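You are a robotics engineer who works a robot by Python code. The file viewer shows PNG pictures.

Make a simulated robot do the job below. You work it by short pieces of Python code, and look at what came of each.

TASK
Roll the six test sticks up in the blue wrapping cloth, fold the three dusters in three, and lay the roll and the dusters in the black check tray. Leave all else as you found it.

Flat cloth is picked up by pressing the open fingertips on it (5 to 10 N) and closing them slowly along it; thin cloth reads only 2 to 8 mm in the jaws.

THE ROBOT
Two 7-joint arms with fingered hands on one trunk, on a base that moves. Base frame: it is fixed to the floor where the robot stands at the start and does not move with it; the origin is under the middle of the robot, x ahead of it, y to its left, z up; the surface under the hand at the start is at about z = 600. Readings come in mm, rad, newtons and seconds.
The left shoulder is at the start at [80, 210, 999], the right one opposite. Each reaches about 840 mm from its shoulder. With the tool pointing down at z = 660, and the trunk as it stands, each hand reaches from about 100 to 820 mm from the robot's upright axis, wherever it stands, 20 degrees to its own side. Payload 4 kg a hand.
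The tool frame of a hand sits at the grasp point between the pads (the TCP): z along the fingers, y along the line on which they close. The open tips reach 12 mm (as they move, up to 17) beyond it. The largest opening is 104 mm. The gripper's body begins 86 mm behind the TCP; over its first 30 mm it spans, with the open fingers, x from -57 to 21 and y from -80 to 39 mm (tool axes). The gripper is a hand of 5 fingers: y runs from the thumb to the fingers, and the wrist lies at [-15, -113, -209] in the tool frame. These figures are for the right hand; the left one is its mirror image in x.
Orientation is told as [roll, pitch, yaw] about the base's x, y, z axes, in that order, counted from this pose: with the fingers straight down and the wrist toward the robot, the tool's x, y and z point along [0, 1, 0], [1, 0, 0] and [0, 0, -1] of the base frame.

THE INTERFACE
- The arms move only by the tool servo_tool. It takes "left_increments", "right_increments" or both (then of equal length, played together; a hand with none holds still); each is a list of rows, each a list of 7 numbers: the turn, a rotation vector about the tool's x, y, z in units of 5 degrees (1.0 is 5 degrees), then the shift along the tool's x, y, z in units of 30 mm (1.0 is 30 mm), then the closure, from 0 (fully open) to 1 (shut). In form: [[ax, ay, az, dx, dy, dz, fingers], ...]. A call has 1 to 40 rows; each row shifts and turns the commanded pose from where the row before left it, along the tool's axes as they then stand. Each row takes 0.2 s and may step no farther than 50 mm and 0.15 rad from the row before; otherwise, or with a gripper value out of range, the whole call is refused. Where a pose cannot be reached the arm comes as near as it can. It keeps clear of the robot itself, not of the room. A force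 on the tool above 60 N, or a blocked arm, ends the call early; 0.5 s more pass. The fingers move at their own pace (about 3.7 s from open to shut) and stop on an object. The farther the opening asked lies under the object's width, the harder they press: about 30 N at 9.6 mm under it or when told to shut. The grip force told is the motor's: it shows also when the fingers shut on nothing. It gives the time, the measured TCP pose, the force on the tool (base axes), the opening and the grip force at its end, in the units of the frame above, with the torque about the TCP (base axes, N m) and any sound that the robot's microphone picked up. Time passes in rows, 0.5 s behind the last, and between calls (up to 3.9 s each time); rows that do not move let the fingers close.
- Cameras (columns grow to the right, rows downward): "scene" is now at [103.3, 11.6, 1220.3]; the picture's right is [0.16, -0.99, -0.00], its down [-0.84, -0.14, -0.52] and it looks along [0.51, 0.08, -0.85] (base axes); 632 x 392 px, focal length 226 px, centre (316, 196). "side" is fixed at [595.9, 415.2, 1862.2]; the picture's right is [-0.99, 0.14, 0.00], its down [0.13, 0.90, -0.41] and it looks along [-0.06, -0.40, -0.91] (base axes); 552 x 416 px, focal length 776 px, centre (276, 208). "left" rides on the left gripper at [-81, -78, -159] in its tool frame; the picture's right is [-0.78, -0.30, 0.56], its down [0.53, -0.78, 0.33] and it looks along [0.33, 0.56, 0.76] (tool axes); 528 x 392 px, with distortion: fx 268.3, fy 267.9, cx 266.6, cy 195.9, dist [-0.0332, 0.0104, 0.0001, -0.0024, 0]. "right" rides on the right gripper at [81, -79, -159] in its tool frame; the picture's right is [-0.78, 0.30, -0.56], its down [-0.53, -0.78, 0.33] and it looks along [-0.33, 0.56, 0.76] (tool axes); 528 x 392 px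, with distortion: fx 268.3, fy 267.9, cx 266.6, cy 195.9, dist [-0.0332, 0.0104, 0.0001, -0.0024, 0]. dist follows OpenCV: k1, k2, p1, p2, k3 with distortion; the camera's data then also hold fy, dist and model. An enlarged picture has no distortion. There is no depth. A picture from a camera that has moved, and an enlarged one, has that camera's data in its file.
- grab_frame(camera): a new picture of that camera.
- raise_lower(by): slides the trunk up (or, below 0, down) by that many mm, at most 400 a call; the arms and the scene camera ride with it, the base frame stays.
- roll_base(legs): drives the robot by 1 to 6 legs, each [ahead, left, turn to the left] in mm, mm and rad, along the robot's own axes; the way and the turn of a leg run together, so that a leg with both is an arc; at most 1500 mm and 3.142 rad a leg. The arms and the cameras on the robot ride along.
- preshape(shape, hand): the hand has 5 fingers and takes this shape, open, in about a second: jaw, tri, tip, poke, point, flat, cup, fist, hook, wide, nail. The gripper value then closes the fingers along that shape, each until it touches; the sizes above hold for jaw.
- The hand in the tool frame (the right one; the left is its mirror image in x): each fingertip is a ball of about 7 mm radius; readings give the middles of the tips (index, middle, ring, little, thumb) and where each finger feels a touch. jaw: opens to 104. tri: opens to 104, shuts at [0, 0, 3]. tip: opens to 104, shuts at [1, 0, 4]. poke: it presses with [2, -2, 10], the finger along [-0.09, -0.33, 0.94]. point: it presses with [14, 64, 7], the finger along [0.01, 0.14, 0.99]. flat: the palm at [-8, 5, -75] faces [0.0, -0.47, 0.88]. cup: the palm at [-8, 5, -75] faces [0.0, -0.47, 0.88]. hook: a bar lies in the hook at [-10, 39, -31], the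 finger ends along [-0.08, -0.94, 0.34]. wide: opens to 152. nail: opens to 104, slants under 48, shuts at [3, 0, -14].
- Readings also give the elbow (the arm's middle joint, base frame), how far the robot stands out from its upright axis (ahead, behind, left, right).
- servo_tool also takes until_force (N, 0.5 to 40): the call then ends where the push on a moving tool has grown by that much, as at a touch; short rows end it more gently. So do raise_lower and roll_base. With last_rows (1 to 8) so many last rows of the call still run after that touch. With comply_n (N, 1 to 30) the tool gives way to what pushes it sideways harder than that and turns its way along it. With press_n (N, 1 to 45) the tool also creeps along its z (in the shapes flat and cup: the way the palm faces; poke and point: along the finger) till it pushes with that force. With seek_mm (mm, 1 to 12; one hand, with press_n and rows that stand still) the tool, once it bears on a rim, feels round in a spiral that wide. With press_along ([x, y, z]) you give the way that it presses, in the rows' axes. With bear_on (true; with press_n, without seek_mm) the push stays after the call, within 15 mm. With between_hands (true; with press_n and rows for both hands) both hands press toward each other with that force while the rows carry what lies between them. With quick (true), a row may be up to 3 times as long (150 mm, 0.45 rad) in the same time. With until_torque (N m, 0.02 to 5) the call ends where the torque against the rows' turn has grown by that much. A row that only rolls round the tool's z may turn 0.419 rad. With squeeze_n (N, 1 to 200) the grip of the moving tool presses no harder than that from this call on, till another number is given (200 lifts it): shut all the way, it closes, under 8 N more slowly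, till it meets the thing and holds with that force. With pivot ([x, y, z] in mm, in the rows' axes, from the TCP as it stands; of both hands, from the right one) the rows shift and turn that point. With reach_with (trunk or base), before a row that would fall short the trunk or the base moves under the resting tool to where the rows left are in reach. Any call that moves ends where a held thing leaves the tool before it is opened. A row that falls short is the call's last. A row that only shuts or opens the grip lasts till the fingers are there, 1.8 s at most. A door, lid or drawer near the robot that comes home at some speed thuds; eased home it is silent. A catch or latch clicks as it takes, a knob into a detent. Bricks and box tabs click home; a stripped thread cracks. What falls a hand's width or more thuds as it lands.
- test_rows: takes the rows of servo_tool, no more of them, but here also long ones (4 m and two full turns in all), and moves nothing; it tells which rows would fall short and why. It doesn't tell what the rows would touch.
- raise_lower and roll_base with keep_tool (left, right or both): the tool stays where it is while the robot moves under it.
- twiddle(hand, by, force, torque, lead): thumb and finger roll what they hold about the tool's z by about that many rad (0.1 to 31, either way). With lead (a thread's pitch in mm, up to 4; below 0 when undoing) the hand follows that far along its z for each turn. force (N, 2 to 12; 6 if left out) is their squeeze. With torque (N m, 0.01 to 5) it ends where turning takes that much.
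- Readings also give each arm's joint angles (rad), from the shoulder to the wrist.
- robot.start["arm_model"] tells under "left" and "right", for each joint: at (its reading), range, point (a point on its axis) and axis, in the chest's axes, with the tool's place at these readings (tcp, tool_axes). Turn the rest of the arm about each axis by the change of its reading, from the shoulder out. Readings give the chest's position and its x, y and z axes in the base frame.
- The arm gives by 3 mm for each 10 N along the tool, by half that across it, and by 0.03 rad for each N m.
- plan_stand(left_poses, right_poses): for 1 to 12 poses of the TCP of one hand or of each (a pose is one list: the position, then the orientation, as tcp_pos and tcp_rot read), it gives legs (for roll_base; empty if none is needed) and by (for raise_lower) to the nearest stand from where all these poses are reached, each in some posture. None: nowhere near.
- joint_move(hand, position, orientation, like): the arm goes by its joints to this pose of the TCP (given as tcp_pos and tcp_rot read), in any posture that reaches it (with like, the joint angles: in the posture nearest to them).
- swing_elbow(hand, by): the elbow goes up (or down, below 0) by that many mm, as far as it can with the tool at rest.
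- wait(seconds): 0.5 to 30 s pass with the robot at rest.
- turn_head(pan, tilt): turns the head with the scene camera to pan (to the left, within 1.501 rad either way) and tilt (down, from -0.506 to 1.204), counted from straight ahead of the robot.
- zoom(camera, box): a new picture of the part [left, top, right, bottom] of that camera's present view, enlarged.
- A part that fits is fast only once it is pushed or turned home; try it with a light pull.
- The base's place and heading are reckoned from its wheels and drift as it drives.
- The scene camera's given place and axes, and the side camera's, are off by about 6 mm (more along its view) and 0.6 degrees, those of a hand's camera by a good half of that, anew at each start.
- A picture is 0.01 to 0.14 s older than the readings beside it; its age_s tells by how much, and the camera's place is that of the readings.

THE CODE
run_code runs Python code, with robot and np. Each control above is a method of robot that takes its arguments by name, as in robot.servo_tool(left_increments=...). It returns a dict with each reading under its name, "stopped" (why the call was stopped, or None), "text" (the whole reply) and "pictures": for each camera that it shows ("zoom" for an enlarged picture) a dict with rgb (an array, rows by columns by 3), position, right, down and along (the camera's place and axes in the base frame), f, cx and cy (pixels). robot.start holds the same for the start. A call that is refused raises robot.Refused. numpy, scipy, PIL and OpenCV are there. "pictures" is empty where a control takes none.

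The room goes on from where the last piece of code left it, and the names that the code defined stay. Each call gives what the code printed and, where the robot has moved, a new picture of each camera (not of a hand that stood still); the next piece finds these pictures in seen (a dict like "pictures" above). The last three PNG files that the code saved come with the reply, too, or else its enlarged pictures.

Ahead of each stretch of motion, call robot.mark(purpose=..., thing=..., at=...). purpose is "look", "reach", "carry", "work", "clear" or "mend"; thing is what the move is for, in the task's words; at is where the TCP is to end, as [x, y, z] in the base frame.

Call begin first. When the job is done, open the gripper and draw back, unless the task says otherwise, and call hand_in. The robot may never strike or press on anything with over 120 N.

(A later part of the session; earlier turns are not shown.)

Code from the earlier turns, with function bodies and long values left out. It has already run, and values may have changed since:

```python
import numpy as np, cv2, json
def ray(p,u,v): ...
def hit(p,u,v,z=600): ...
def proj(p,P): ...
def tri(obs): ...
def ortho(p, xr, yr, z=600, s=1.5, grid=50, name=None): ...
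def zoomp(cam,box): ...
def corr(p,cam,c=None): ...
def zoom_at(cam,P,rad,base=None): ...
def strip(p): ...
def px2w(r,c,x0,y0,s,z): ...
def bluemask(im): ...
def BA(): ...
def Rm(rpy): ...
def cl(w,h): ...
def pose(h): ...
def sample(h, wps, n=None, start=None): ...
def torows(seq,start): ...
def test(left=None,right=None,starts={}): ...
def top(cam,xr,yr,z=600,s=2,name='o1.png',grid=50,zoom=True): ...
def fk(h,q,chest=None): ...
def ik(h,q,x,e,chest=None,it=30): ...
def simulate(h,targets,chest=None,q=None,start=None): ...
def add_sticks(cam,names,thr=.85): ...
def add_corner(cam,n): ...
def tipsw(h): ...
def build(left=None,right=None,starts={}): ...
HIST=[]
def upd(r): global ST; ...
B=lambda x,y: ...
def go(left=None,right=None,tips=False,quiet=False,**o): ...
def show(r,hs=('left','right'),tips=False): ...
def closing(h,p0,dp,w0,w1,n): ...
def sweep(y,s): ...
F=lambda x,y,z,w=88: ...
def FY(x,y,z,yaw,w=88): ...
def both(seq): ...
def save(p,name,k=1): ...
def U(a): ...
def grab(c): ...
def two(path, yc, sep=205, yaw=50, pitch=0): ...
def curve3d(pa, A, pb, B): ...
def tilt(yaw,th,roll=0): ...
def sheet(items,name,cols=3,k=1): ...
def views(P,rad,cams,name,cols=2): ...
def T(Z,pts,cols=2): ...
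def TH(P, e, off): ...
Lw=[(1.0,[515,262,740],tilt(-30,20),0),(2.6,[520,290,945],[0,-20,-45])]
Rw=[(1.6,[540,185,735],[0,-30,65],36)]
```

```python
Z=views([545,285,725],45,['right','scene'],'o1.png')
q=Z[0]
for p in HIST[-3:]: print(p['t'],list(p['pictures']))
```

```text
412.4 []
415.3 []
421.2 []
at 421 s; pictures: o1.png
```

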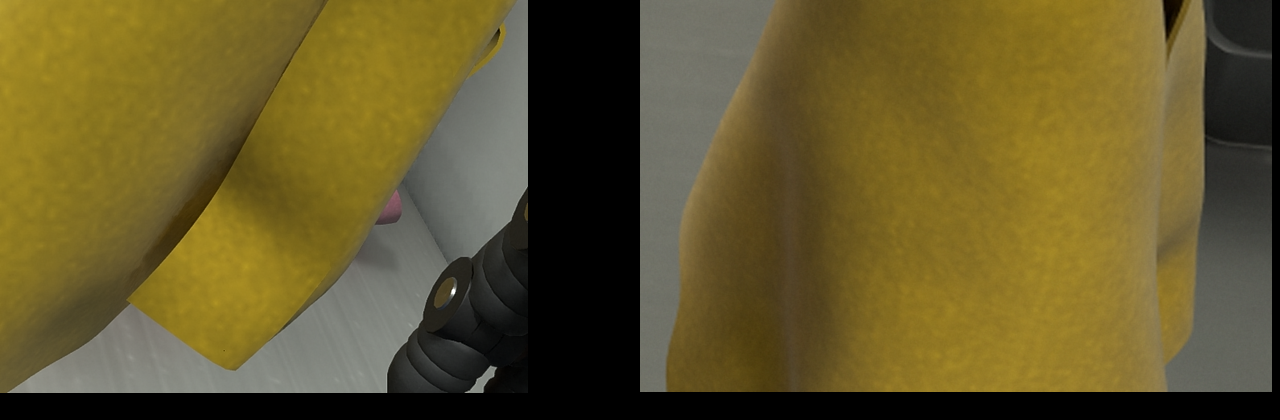

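```python
J=T(Z,[(235,370),(1190,340)])
o,d=ray(Z[0],128,299)
for s in range(200,330,15):
    X=o+d/np.linalg.norm(d)*s; print(s,X.round(1),np.linalg.norm(X-J).round(1),proj(Z[1],X).round()+[640,0])
print(Z[0]['position'])
save(zoom_at('scene',[530,285,860],90),'o2.png',1.6)
```

```text
[525.7 234.6 714.8] [2.1 2.1]
200 [493.4 226.1 729.8] 36.6 [1237.  422.]
215 [500.5 236.8 722.1] 26.2 [1181.  407.]
230 [507.7 247.5 714.4] 22.1 [1126.  393.]
245 [514.8 258.2 706.6] 27.2 [1073.  379.]
260 [522.  268.9 698.9] 37.9 [1021.  366.]
275 [529.1 279.6 691.1] 50.9 [972. 353.]
290 [536.2 290.2 683.4] 64.7 [924. 341.]
305 [543.4 300.9 675.7] 79.0 [878. 329.]
320 [550.5 311.6 667.9] 93.5 [833. 317.]
[398.23308903  83.66561037 832.99569978]
at 421 s; pictures: o2.png
```

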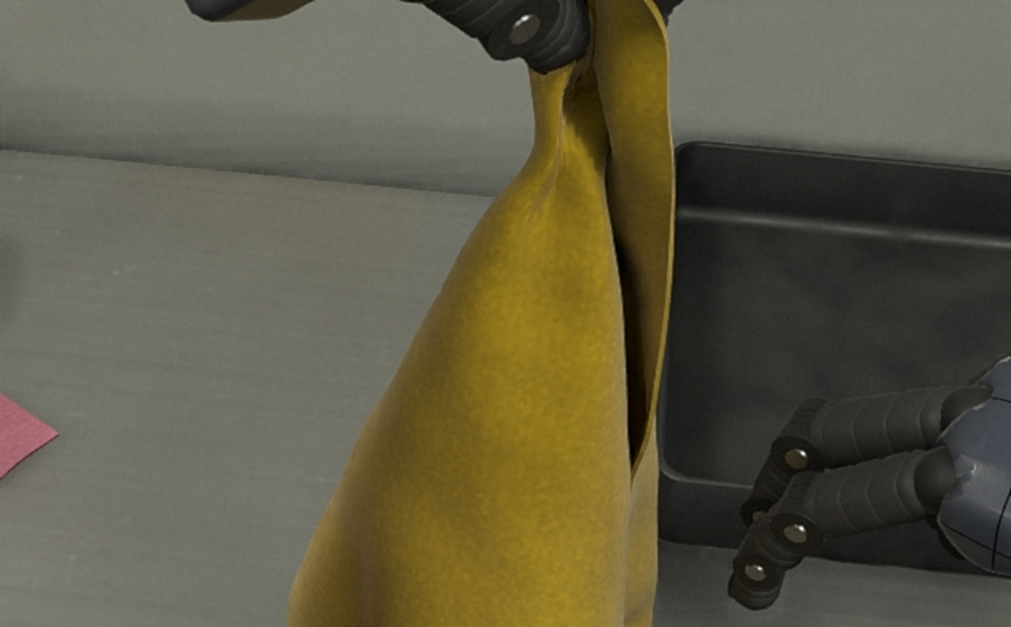

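```python
Rw=[(1.6,[528,196,738],[50,0,22],36)]
simulate('right',[(w[1],w[2]) for w in Rw])
qa=Z[0]
r=go(right=Rw,tips=True)
Z=views([520,245,725],45,['right','scene'],'o1.png')
```

```text
[528, 196, 738] [50, 0, 22] err 0.000 elbow [217. -22. 729.] wrist [486.  -4. 861.] q [ 0.72  0.51 -0.69  1.58  1.25 -1.43  0.09]
t 423.8 stopped None
  right [527.9, 195.3, 738.2] [49.8 -0.2 21.9] err [-0.1 -0.7  0.2] F [0.3, 0.0, 0.9] w 35.9 gf 0.1 touch None
   tips [[8.5, 24.8, 3.6], [0.7, -26.0, 2.9]] j [0.724, 0.503, -0.688, 1.592, 1.241, -1.436, 0.094] elb [215.0, -21.0, 728.0]
at 424 s; pictures: scene, right, side, o1.png
```

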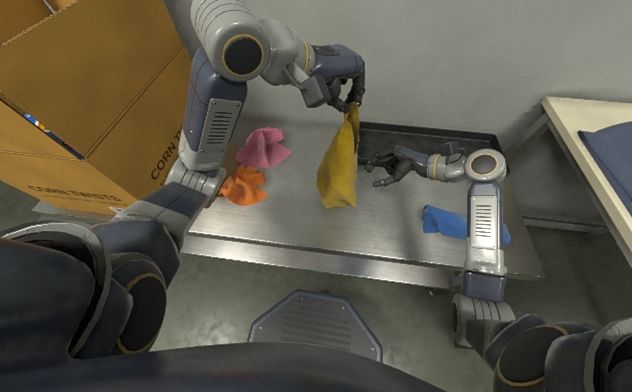

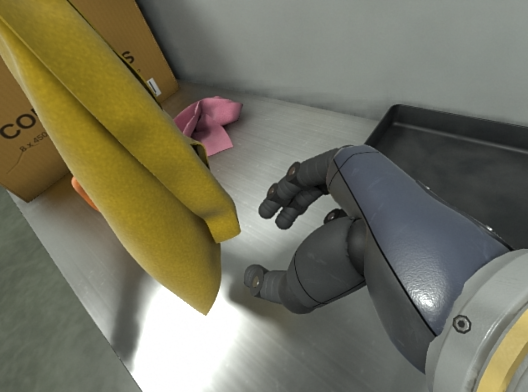

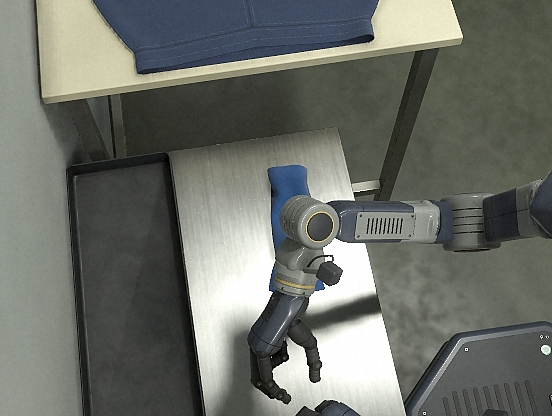

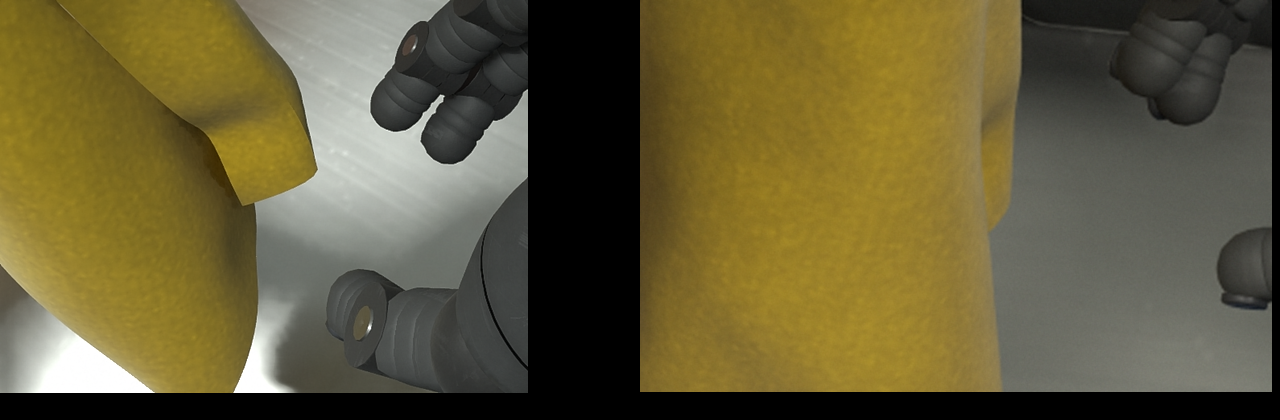

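```python
print('tip',tri([(qa,128,299),(Z[0],243,205)]))
print('J',tri([(qa,235,370),(Z[0],317,170),(Z[1],1008-640,207)]))
print('kink',tri([(qa,222,178),(Z[0],205,132)]))
print('Jkink',tri([(qa,350,258),(Z[0],298,88)]))
```

```text
tip (array([509.63907743, 249.19502733, 712.38519506]), [0.7942652453129215, 0.7942652453130654])
J (array([528.97567256, 236.15796726, 713.3596462 ]), [1.0034214895382991, 1.483080749214092, 2.158276495778259])
kink (array([514.18602086, 255.30480165, 740.0749479 ]), [1.549038990546645, 1.5490389905465216])
Jkink (array([537.44639148, 239.80545307, 743.32252065]), [1.845887118421042, 1.8458871184210384])
at 424 s; pictures: none, as the robot has not moved
```

```python
P=np.array([522.5,242,723.])
e=[50,0,38]
robot.mark(purpose='reach',thing='yellow duster, hanging corner',at=P.tolist())
r=go(right=[(0.7,[529,219,736],[50,0,32],36),(1.5,P,e,30),(2.0,None,None,14),(2.8,None,None,0)],tips=True,squeeze_n=14)
Z=views([520,245,725],45,['right','scene'],'o1.png')
```

```text
t 427.7 stopped None
  right [522.5, 242.2, 723.1] [50.   0.  37.6] err [0.  0.2 0.1] F [0.7, -2.1, -0.8] w 0.0 gf 13.6 touch None
   tips [[8.7, 0.6, 3.7], [0.7, -4.3, 4.2]] j [0.548, 0.623, -0.712, 1.381, 1.375, -1.468, -0.07] elb [257.0, -21.0, 746.0]
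at 428 s; pictures: scene, right, side, o1.png
```

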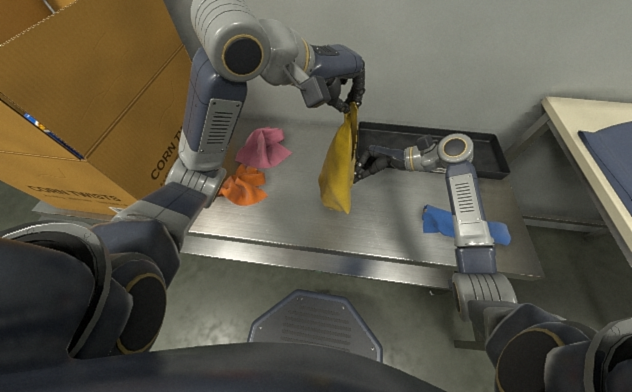

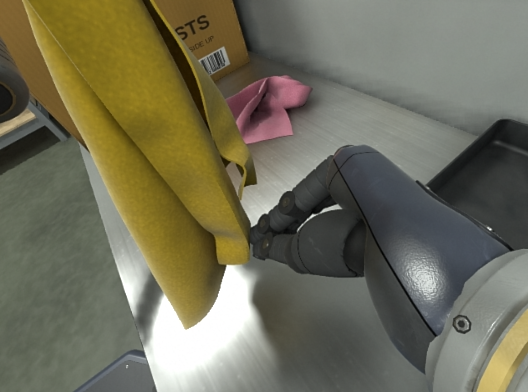

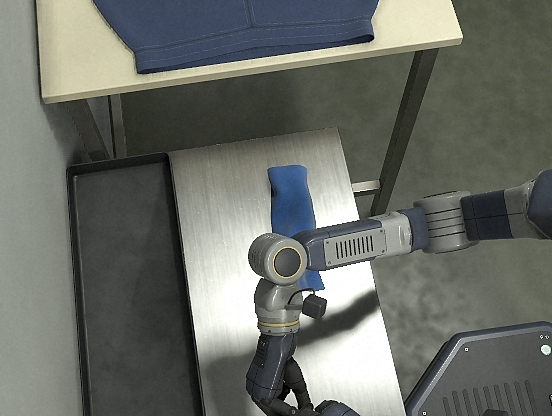

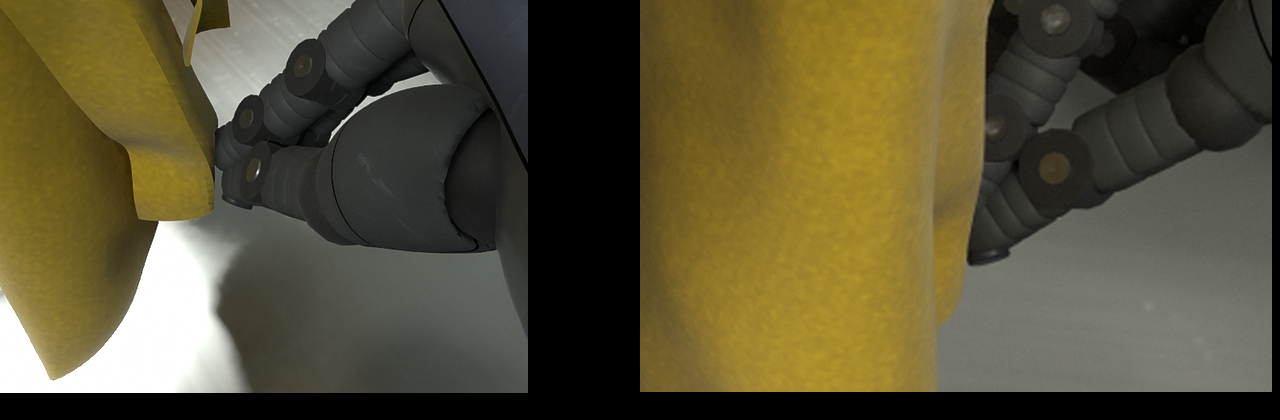

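```python
robot.mark(purpose='mend',thing='yellow duster, lay it open',at=[425,400,690])
Lw=[(1.6,[660,315,925],[0,-20,-45],0),(2.4,[635,325,860],[0,-15,-45]),(3.4,[535,360,760],[0,-5,-45]),(4.6,[425,400,690],[0,0,-45])]
Rw=[(0.6,[532,212,738],[48,0,36],20),(2.4,[500,90,740],[0,0,50],36)]
simulate('left',[(w[1],w[2]) for w in Lw])
r=go(Lw,Rw,tips=True)
q2=top('scene',(380,820),(120,560),z=605,s=2,name='o1.png')
```

```text
[660, 315, 925] [0, -20, -45] err 0.000 elbow [382. 571. 860.] wrist [ 545.  452. 1083.] q [ 0.25  1.15 -0.55  1.42  0.92 -1.38 -0.16]
[635, 325, 860] [0, -15, -45] err 0.000 elbow [356. 578. 823.] wrist [ 530.  451. 1033.] q [ 0.3   1.   -0.61  1.52  0.87 -1.4  -0.16]
[535, 360, 760] [0, -5, -45] err 0.000 elbow [273. 589. 753.] wrist [453. 463. 959.] q [ 0.49  0.67 -0.76  1.84  0.74 -1.55 -0.17]
[425, 400, 690] [0, 0, -45] err 0.000 elbow [133. 527. 700.] wrist [355. 491. 899.] q [ 0.82  0.14 -0.89  2.15  0.5  -1.68 -0.49]
t 433.5 stopped None
  left [425.6, 398.8, 690.5] [  0.1  -0.1 -44.9] err [ 0.6 -1.2  0.5] F [0.5, 0.3, 0.1] w 1.1 gf 14.2 touch None
   tips [[-8.6, 5.2, 3.8], [1.0, -3.0, 1.0]] j [0.808, 0.129, -0.88, 2.155, 0.496, -1.677, -0.494] elb [132.0, 525.0, 700.0]
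  right [499.4, 89.9, 740.1] [ 0.   0.1 49.9] err [-0.6 -0.1  0.1] F [-3.4, 0.5, 0.3] w 37.3 gf 0.0 touch None
   tips [[7.7, 24.7, 4.5], [0.0, -26.7, 2.8]] j [0.941, 0.677, -0.894, 1.866, 1.009, -1.658, -0.475] elb [218.0, -78.0, 757.0]
at 434 s; pictures: scene, right, left, side, o1.png
```

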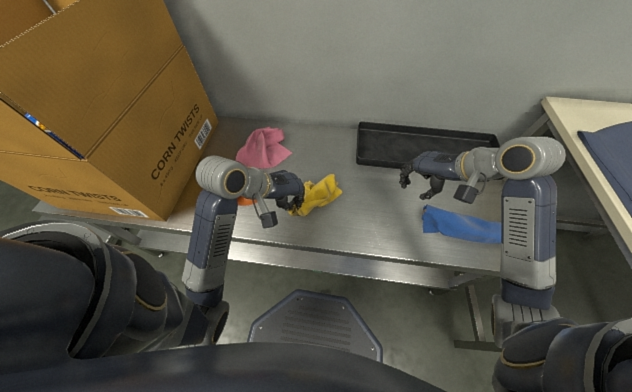

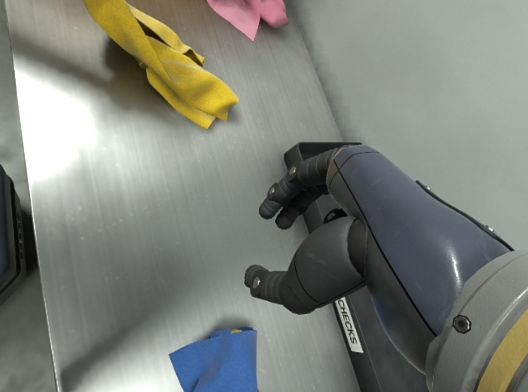

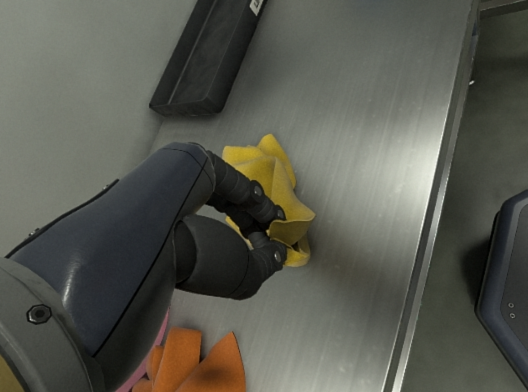

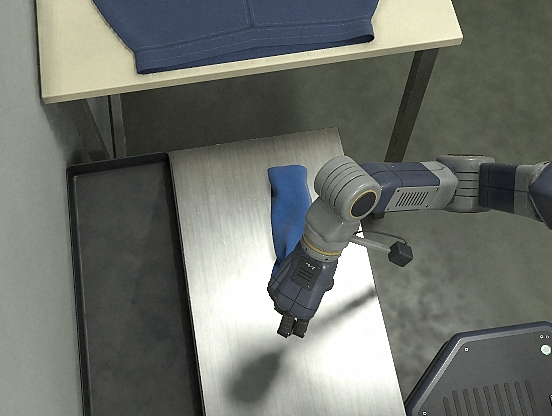

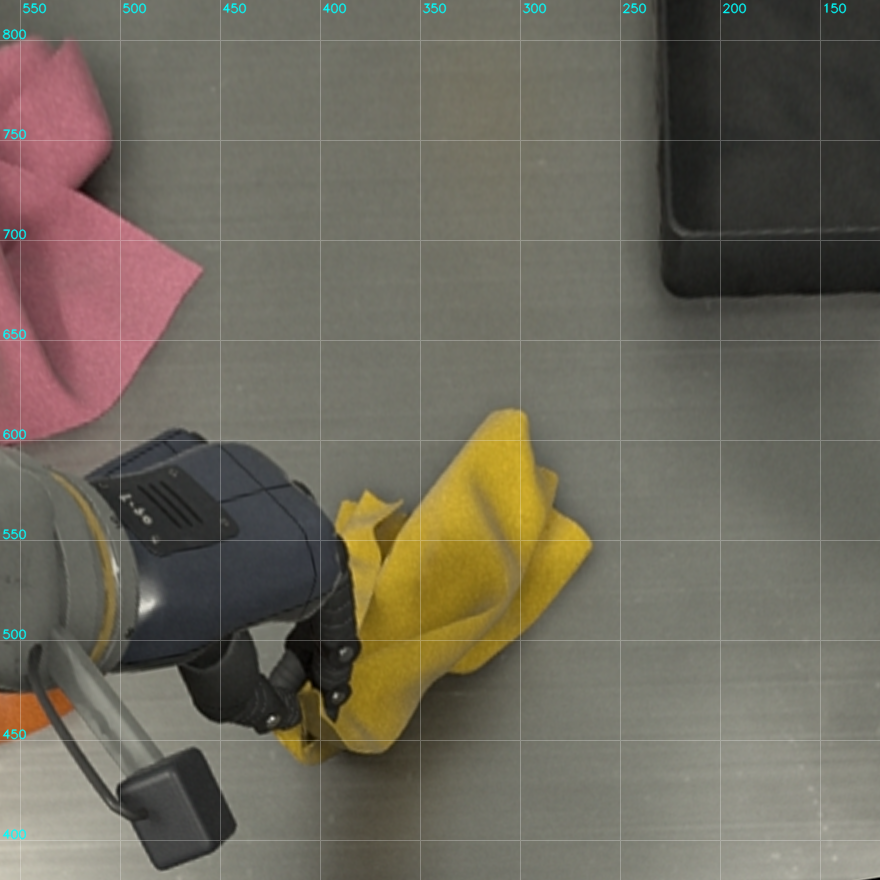

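```python
save(zoom_at('right',[530,340,620],110),'o1.png',1.8)
save(zoom_at('scene',[530,340,620],100),'o2.png',1.6)
save(zoom_at('left',[500,350,640],90),'o3.png',1.8)
```

```text
at 434 s; pictures: o1.png, o2.png, o3.png
```

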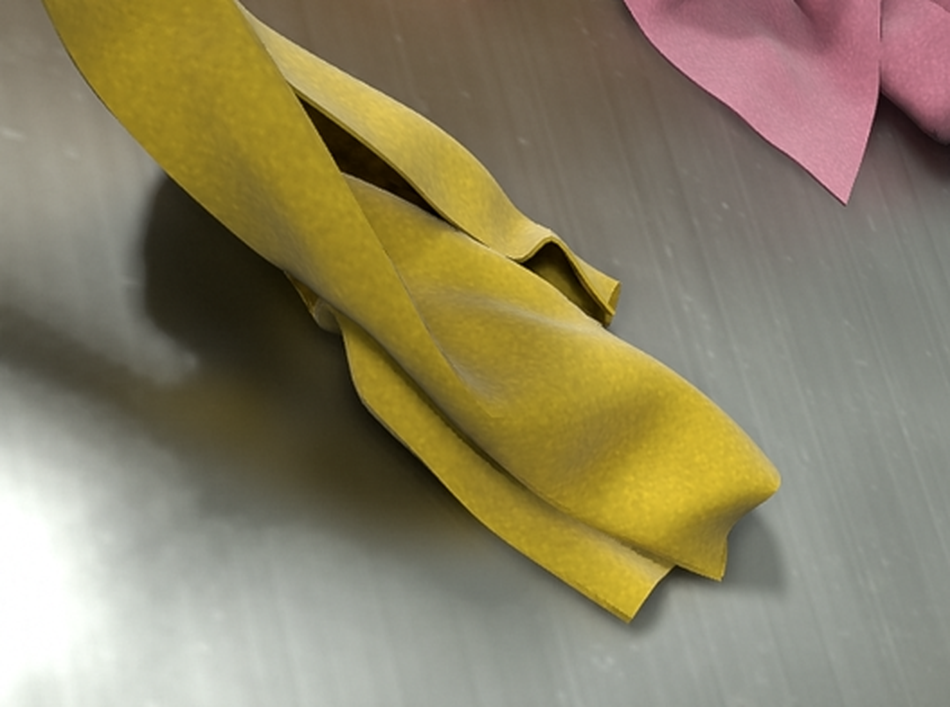

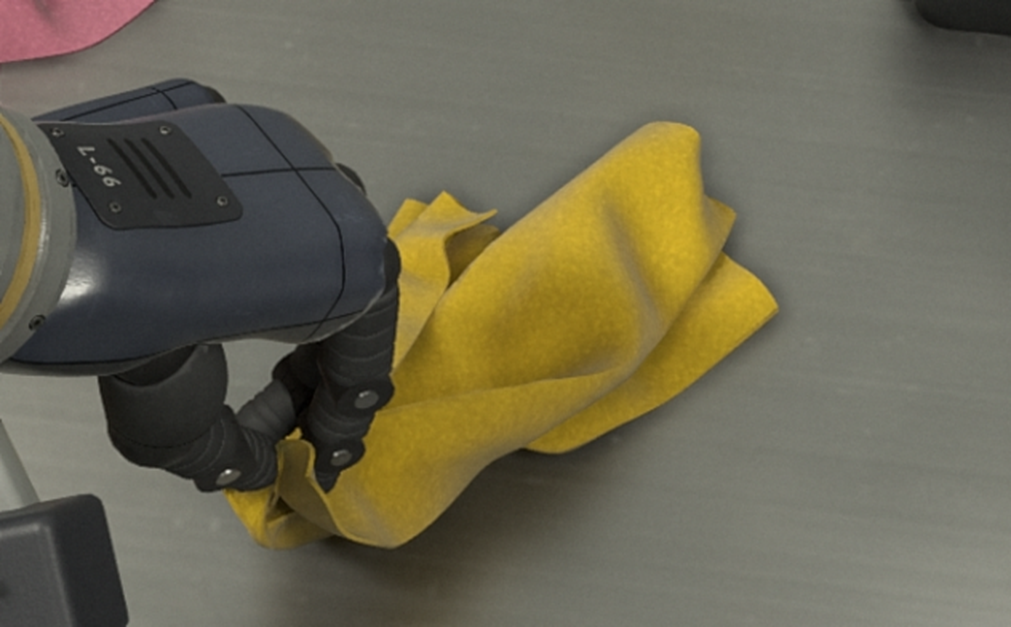

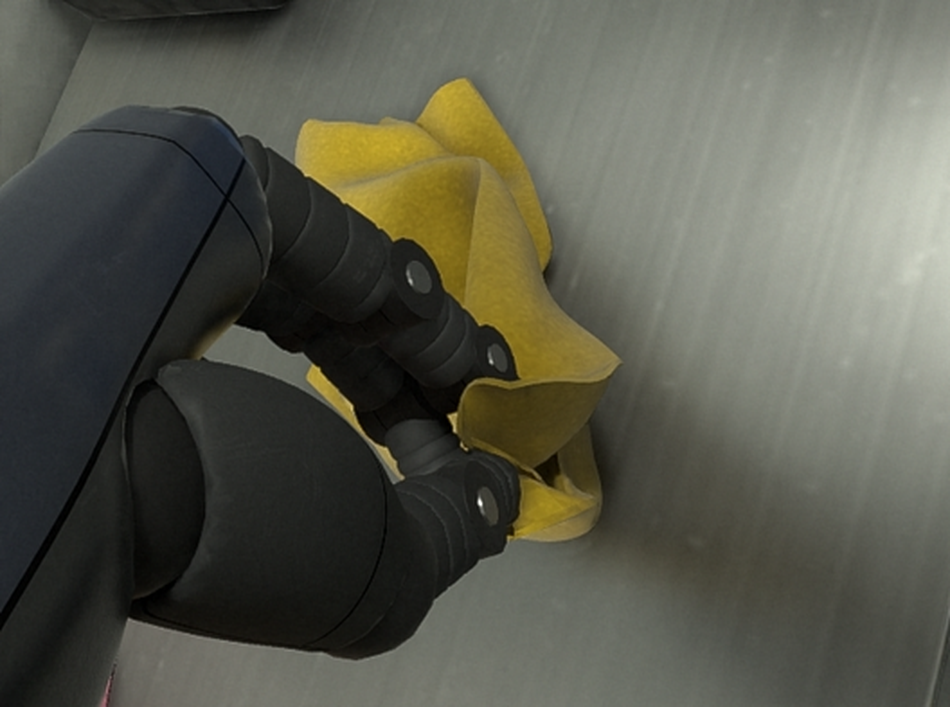

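```python
Z=views([580,295,615],45,['right','scene','left'],'o1.png')
```

```text
at 434 s; pictures: o1.png
```

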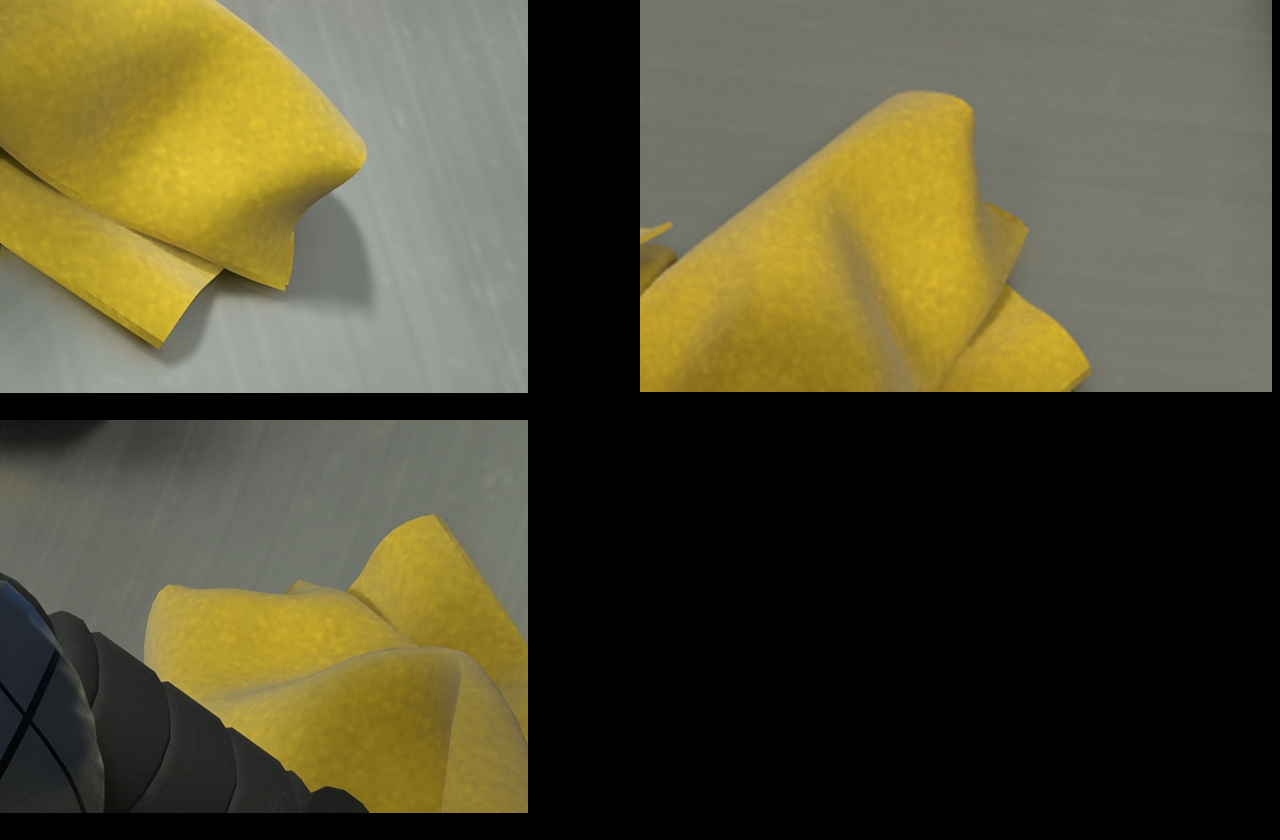

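```python
print('tip',end=' ');T(Z,[(286,290),(1028,229),(300,581)])
print('crest',end=' ');T(Z,[(365,160),(968,102),(168,586)])
print('kink',end=' ');T(Z,[(296,222),(980,205)])
print('low fold',end=' ');T(Z,[(160,348),(1089,366),(435,515)])
print('meet',end=' ');T(Z,[(224,269),(1006,285),(348,592)])
```

```text
tip [584.1 281.8 601.6] [1.1 0.8 0.9]
crest [594.9 298.5 629.4] [1.3 0.6 1.6]
kink [582.5 292.3 613.3] [1.9 1.9]
low fold [549.  264.5 602.9] [0.2 0.5 0.3]
meet [567.5 284.6 603. ] [1.9 0.4 1.6]
at 434 s; pictures: none, as the robot has not moved
```

```python
Z=views([560,372,615],32,['right','scene'],'o1.png')
```

```text
at 434 s; pictures: o1.png
```

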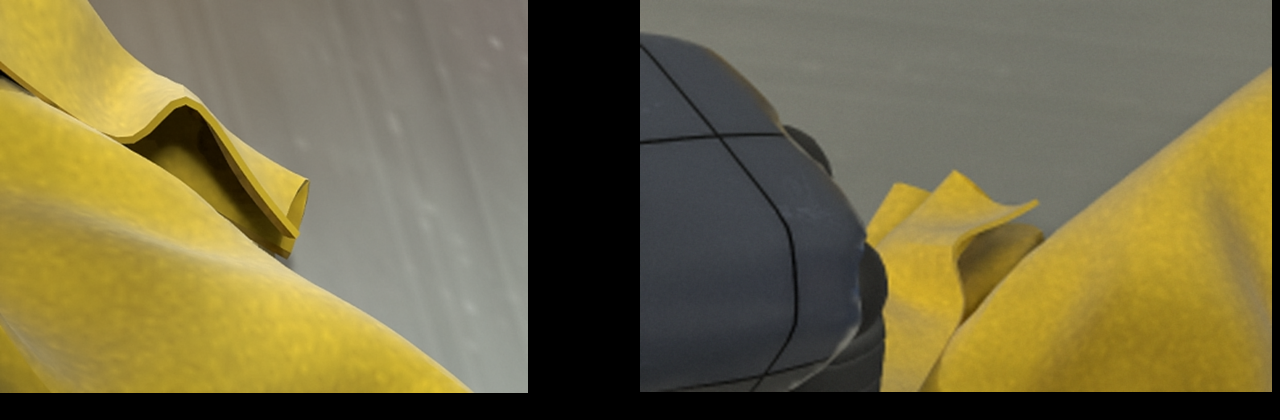

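```python
print('tip',end=' ');T(Z,[(295,236),(1037,202)])
print('crease',end=' ');T(Z,[(306,180),(954,171)])
print('arch',end=' ');T(Z,[(186,103),(960,245)])
print('dip',end=' ');T(Z,[(128,140),(962,305)])
print('lower',end=' ');T(Z,[(291,255),(1043,232)])
print(hit(Z[1],896-640,184,603))
```

```text
tip [556.6 356.8 624.4] [0.2 0.2]
crease [565.3 375.3 618.7] [0.2 0.2]
arch [536.9 368.9 634.5] [0. 0.]
dip [529.4 367.3 625.7] [0.5 0.5]
lower [554.8 355.  620.6] [2.3 2.3]
[570.62379734 388.74663502 603.        ]
at 434 s; pictures: none, as the robot has not moved
```

```python
robot.mark(purpose='mend',thing='yellow duster, bring the second corner up',at=[500,335,895])
Lw=[(1.0,[450,385,770],[0,-5,-45],0),(2.4,[500,335,895],[0,-15,-45])]
Rw=[(2.4,[520,190,700],[35,0,35],50)]
r=go(Lw,Rw,tips=True)
save(grab('right'),'o1.png',2)
save(zoom_at('scene',[510,320,740],140),'o3.png',1.6)
```

```text
t 436.5 stopped None
  left [500.4, 333.5, 895.9] [ -0.1 -15.1 -45. ] err [ 0.4 -1.5  0.9] F [0.5, -0.4, 1.4] w 1.1 gf 14.2 touch None
   tips [[-8.6, 5.2, 3.8], [1.0, -3.0, 1.0]] j [0.382, 0.927, -0.588, 2.046, 0.897, -1.717, 0.122] elb [335.0, 592.0, 805.0]
  right [519.6, 190.4, 700.3] [34.8  0.  34.9] err [-0.4  0.4  0.3] F [-0.2, -2.4, 1.3] w 49.1 gf 0.0 touch None
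   tips [[7.9, 32.2, 3.8], [0.6, -32.7, 3.4]] j [0.703, 0.576, -0.785, 1.545, 1.166, -1.489, -0.129] elb [232.0, -33.0, 739.0]
at 437 s; pictures: scene, right, left, side, o1.png, o3.png
```

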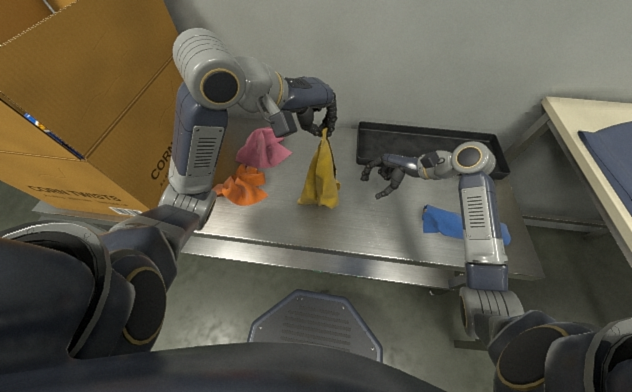

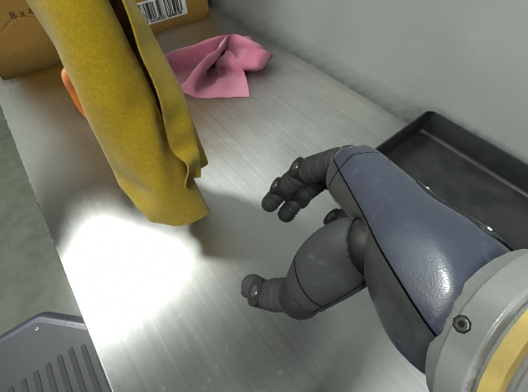

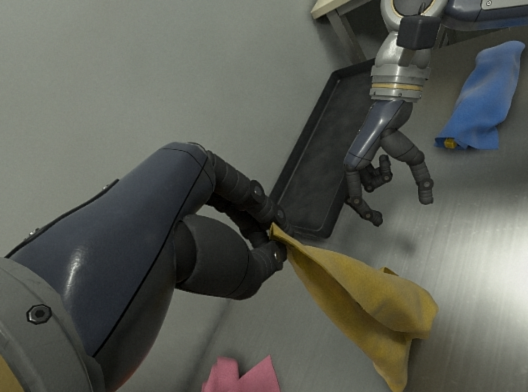

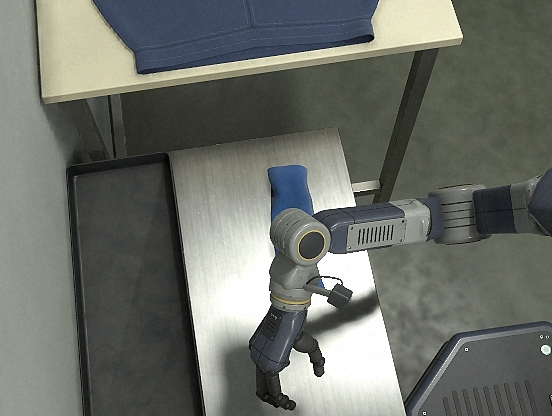

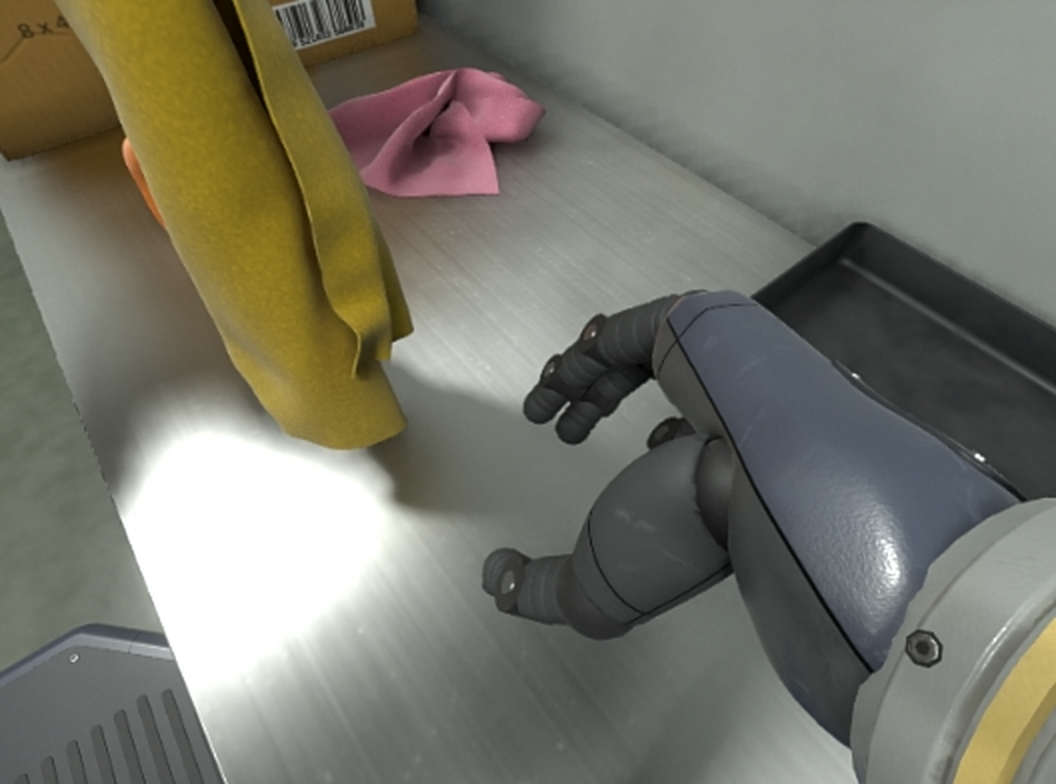

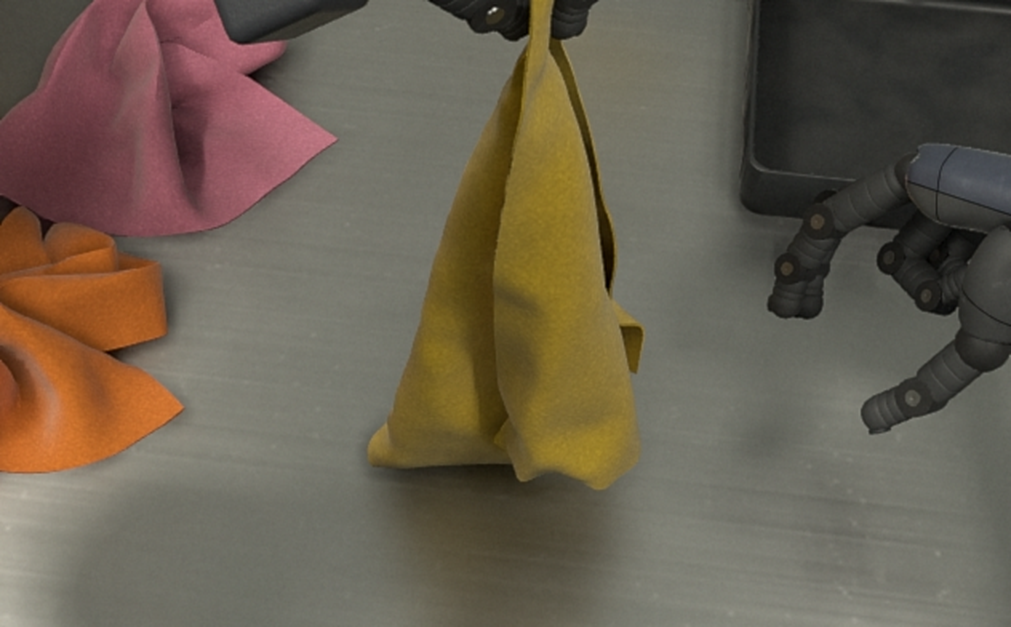

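```python
Z=views([470,325,655],55,['right','scene','left'],'o1.png')
```

```text
at 439 s; pictures: o1.png
```

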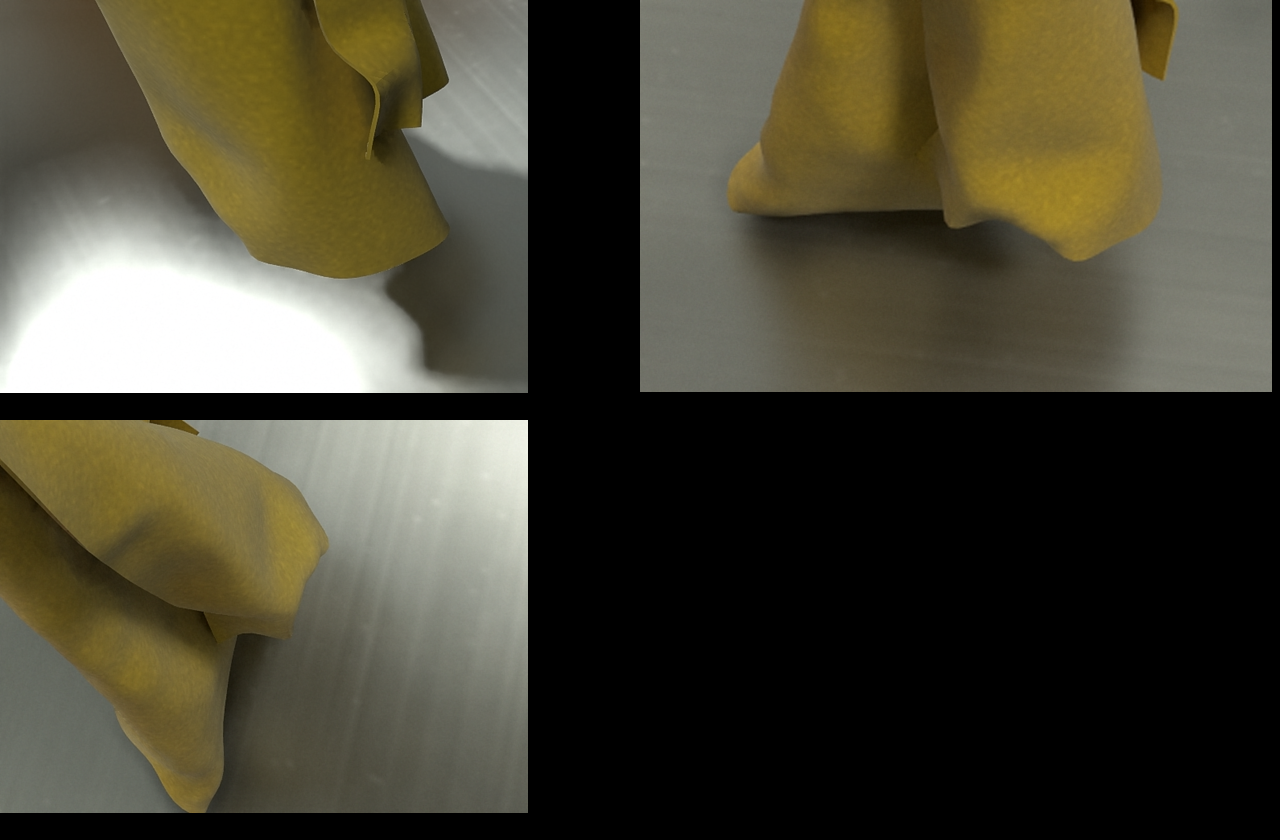

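```python
print('J end',end=' ');T(Z,[(951,228),(291,638)])
print('hem tip',end=' ');T(Z,[(218,641),(912,165)])
print('bottom',end=' ');T(Z,[(1075,260),(328,543),(258,260)])
print('left bottom',end=' ');T(Z,[(730,200),(200,811)])
print('C2 tip',end=' ');T(Z,[(368,158),(1163,79)])
print('C2 bend',end=' ');T(Z,[(377,90),(1175,5)])
print('Jkink',end=' ');T(Z,[(928,55),(100,560)])
save(zoom_at('scene',[480,325,680],70),'o2.png',1.6)
save(zoom_at('left',[480,330,700],70),'o3.png',1.6)
```

```text
J end [453.5 328.5 662.3] [1.1 1.1]
hem tip [474.9 341.3 657.8] [0.4 0.4]
bottom [453.6 292.8 653.9] [0.7 1.5 0.9]
left bottom [476.7 396.9 618.1] [0.5 0.5]
C2 tip [493.1 276.5 691.9] [0.5 0.5]
C2 bend [501.8 276.4 714.5] [0.4 0.4]
Jkink [520.7 337.9 652.6] [7.5 7.5]
at 439 s; pictures: o2.png, o3.png
```

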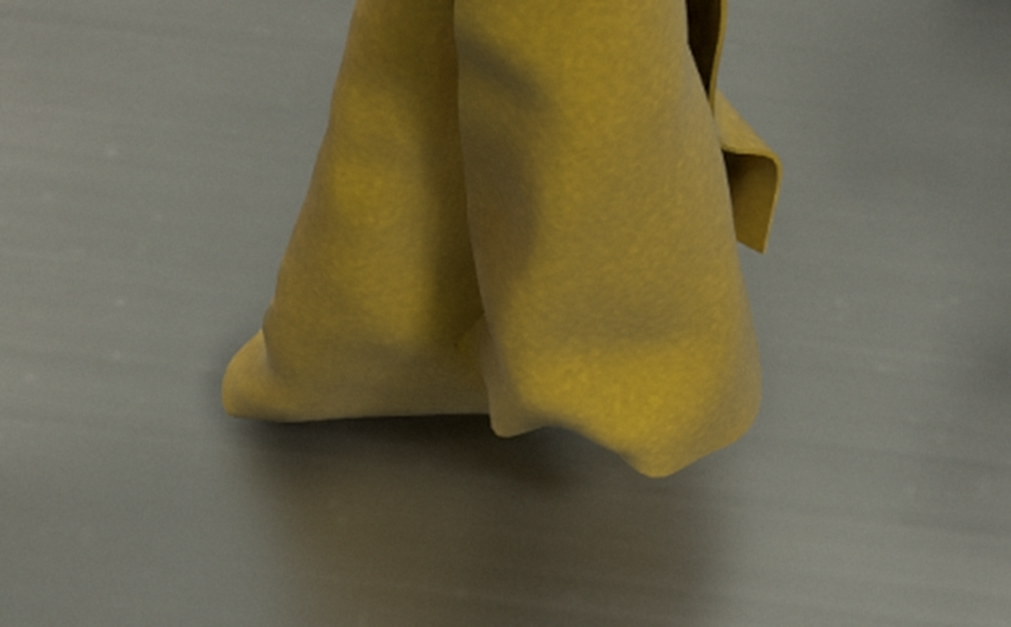

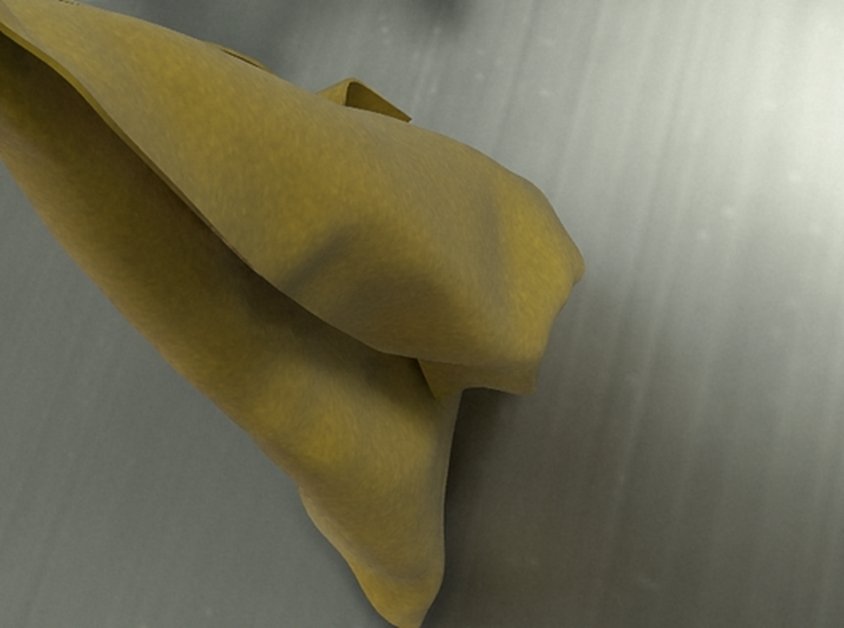

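```python
P=np.array([500,288,704.]); e=[55,0,-5]
zt=Rm(np.radians(e))[:,2]; print(zt)
robot.mark(purpose='reach',thing='yellow duster, hanging corner',at=P.tolist())
r=go(right=[(1.6,P-zt*38,e,20)],tips=True)
Z2=views([497,285,700],40,['right','scene','left'],'o1.png')
```

```text
[ 0.0713938   0.81603492 -0.57357644]
t 440.8 stopped None
  right [496.8, 257.5, 726.5] [55.   0.1 -5.1] err [-0.5  0.5  0.7] F [-0.1, -0.1, -0.9] w 20.8 gf 0.0 touch None
   tips [[8.6, 16.3, 3.0], [-0.6, -17.9, 3.4]] j [0.731, -0.03, -0.77, 1.997, 0.677, -1.115, 0.442] elb [99.0, 81.0, 699.0]
at 441 s; pictures: scene, right, side, o1.png
```

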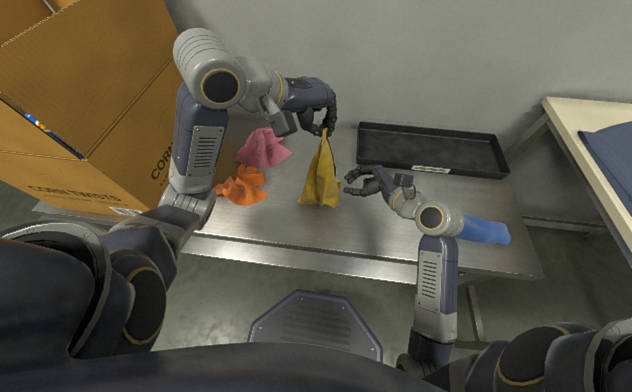

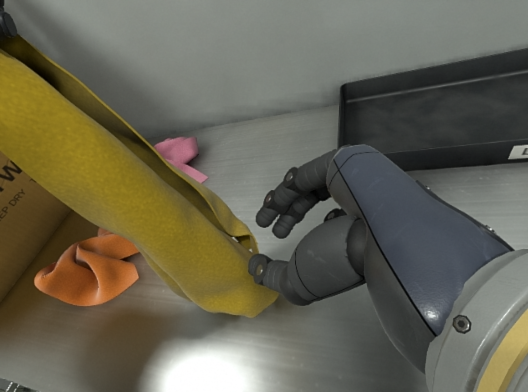

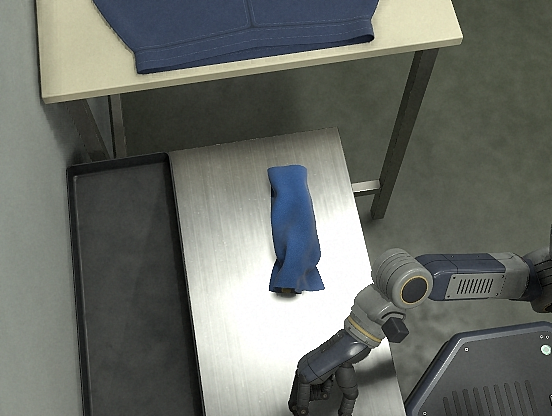

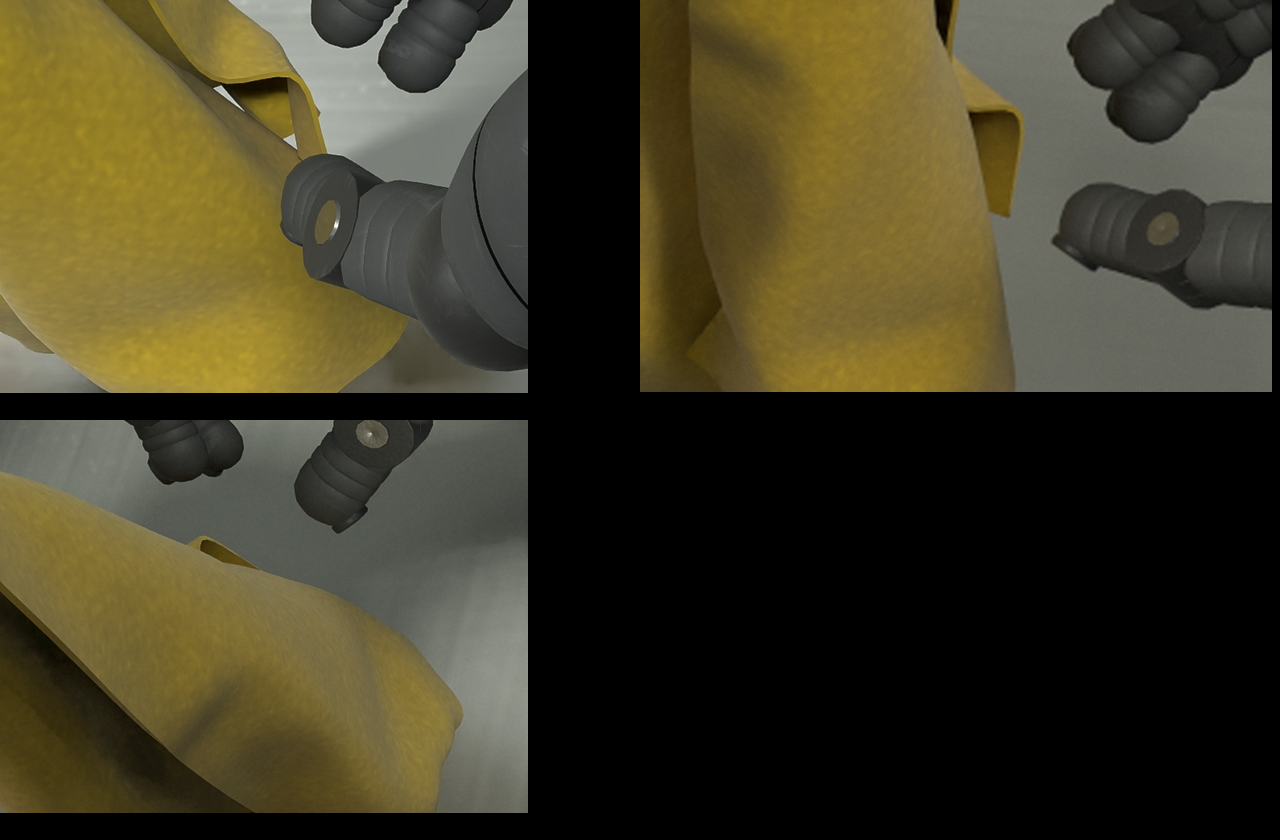

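```python
print('bend',end=' ');B=T(Z2,[(294,77),(1019,114),(205,538)])
print('inner bend',end=' ');T(Z2,[(218,83),(962,105)])
o,d=ray(Z2[1],1008-640,216); d=d/np.linalg.norm(d)
for zz in (700,695,690,685):
    X=o+d*(zz-o[2])/d[2]; print(X.round(1),np.linalg.norm(X-B).round(1),proj(Z2[0],X).round(),proj(Z2[2],X).round()+[0,420])
for uv in [(318,112),(282,138),(283,45)]:
    o,d=ray(Z2[0],*uv); print([ (o+d*(zz-o[2])/d[2]).round() for zz in (715,700,690,680)])
print(tipsw('right').round(1))
```

```text
bend [508.5 278.1 714.1] [1.  0.5 1.5]
inner bend [502.9 289.2 722.9] [0.2 0.2]
[494.5 277.1 700. ] 19.9 [305. 179.] [273. 567.]
[497.8 277.  695. ] 22.0 [318. 175.] [266. 569.]
[501.1 276.8 690. ] 25.3 [330. 172.] [260. 571.]
[504.4 276.7 685. ] 29.5 [342. 168.] [254. 573.]
[array([502., 270., 715.]), array([510., 278., 700.]), array([515., 283., 690.]), array([521., 289., 680.])]
[array([496., 276., 715.]), array([503., 285., 700.]), array([508., 290., 690.]), array([513., 296., 680.])]
[array([517., 282., 715.]), array([526., 291., 700.]), array([532., 297., 690.]), array([539., 303., 680.])]
[[513.7 263.4 731.8]
 [513.9 254.1 715.6]
 [484.7 198.9 737.5]
 [482.7 187.3 731.3]
 [479.2 261.5 724.1]]
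at 441 s; pictures: none, as the robot has not moved
```

```python
P=np.array([504,283,704.]); e=[55,0,-22]
zt=Rm(np.radians(e))[:,2]
simulate('right',[(P,e)])
r=go(right=[(0.8,P-zt*20,e,15),(1.6,P,e,15),(2.4,None,None,0)],tips=True,squeeze_n=14)
Z2=views([500,285,700],40,['right','scene','left'],'o1.png')
```

```text
[504. 283. 704.] [55, 0, -22] err 0.000 elbow [ 52. 116. 710.] wrist [331. 159. 812.] q [ 0.7  -0.24 -0.93  2.    0.15 -0.8   0.8 ]
t 445.0 stopped None
  right [504.0, 283.1, 704.2] [ 54.9   0.  -21.8] err [0.  0.1 0.2] F [-1.7, 1.4, 0.6] w 0.0 gf 14.3 touch None
   tips [[9.9, 2.7, 4.3], [2.2, 2.7, 2.0]] j [0.756, -0.264, -0.967, 2.007, 0.162, -0.812, 0.75] elb [49.0, 125.0, 712.0]
at 445 s; pictures: scene, right, side, o1.png
```

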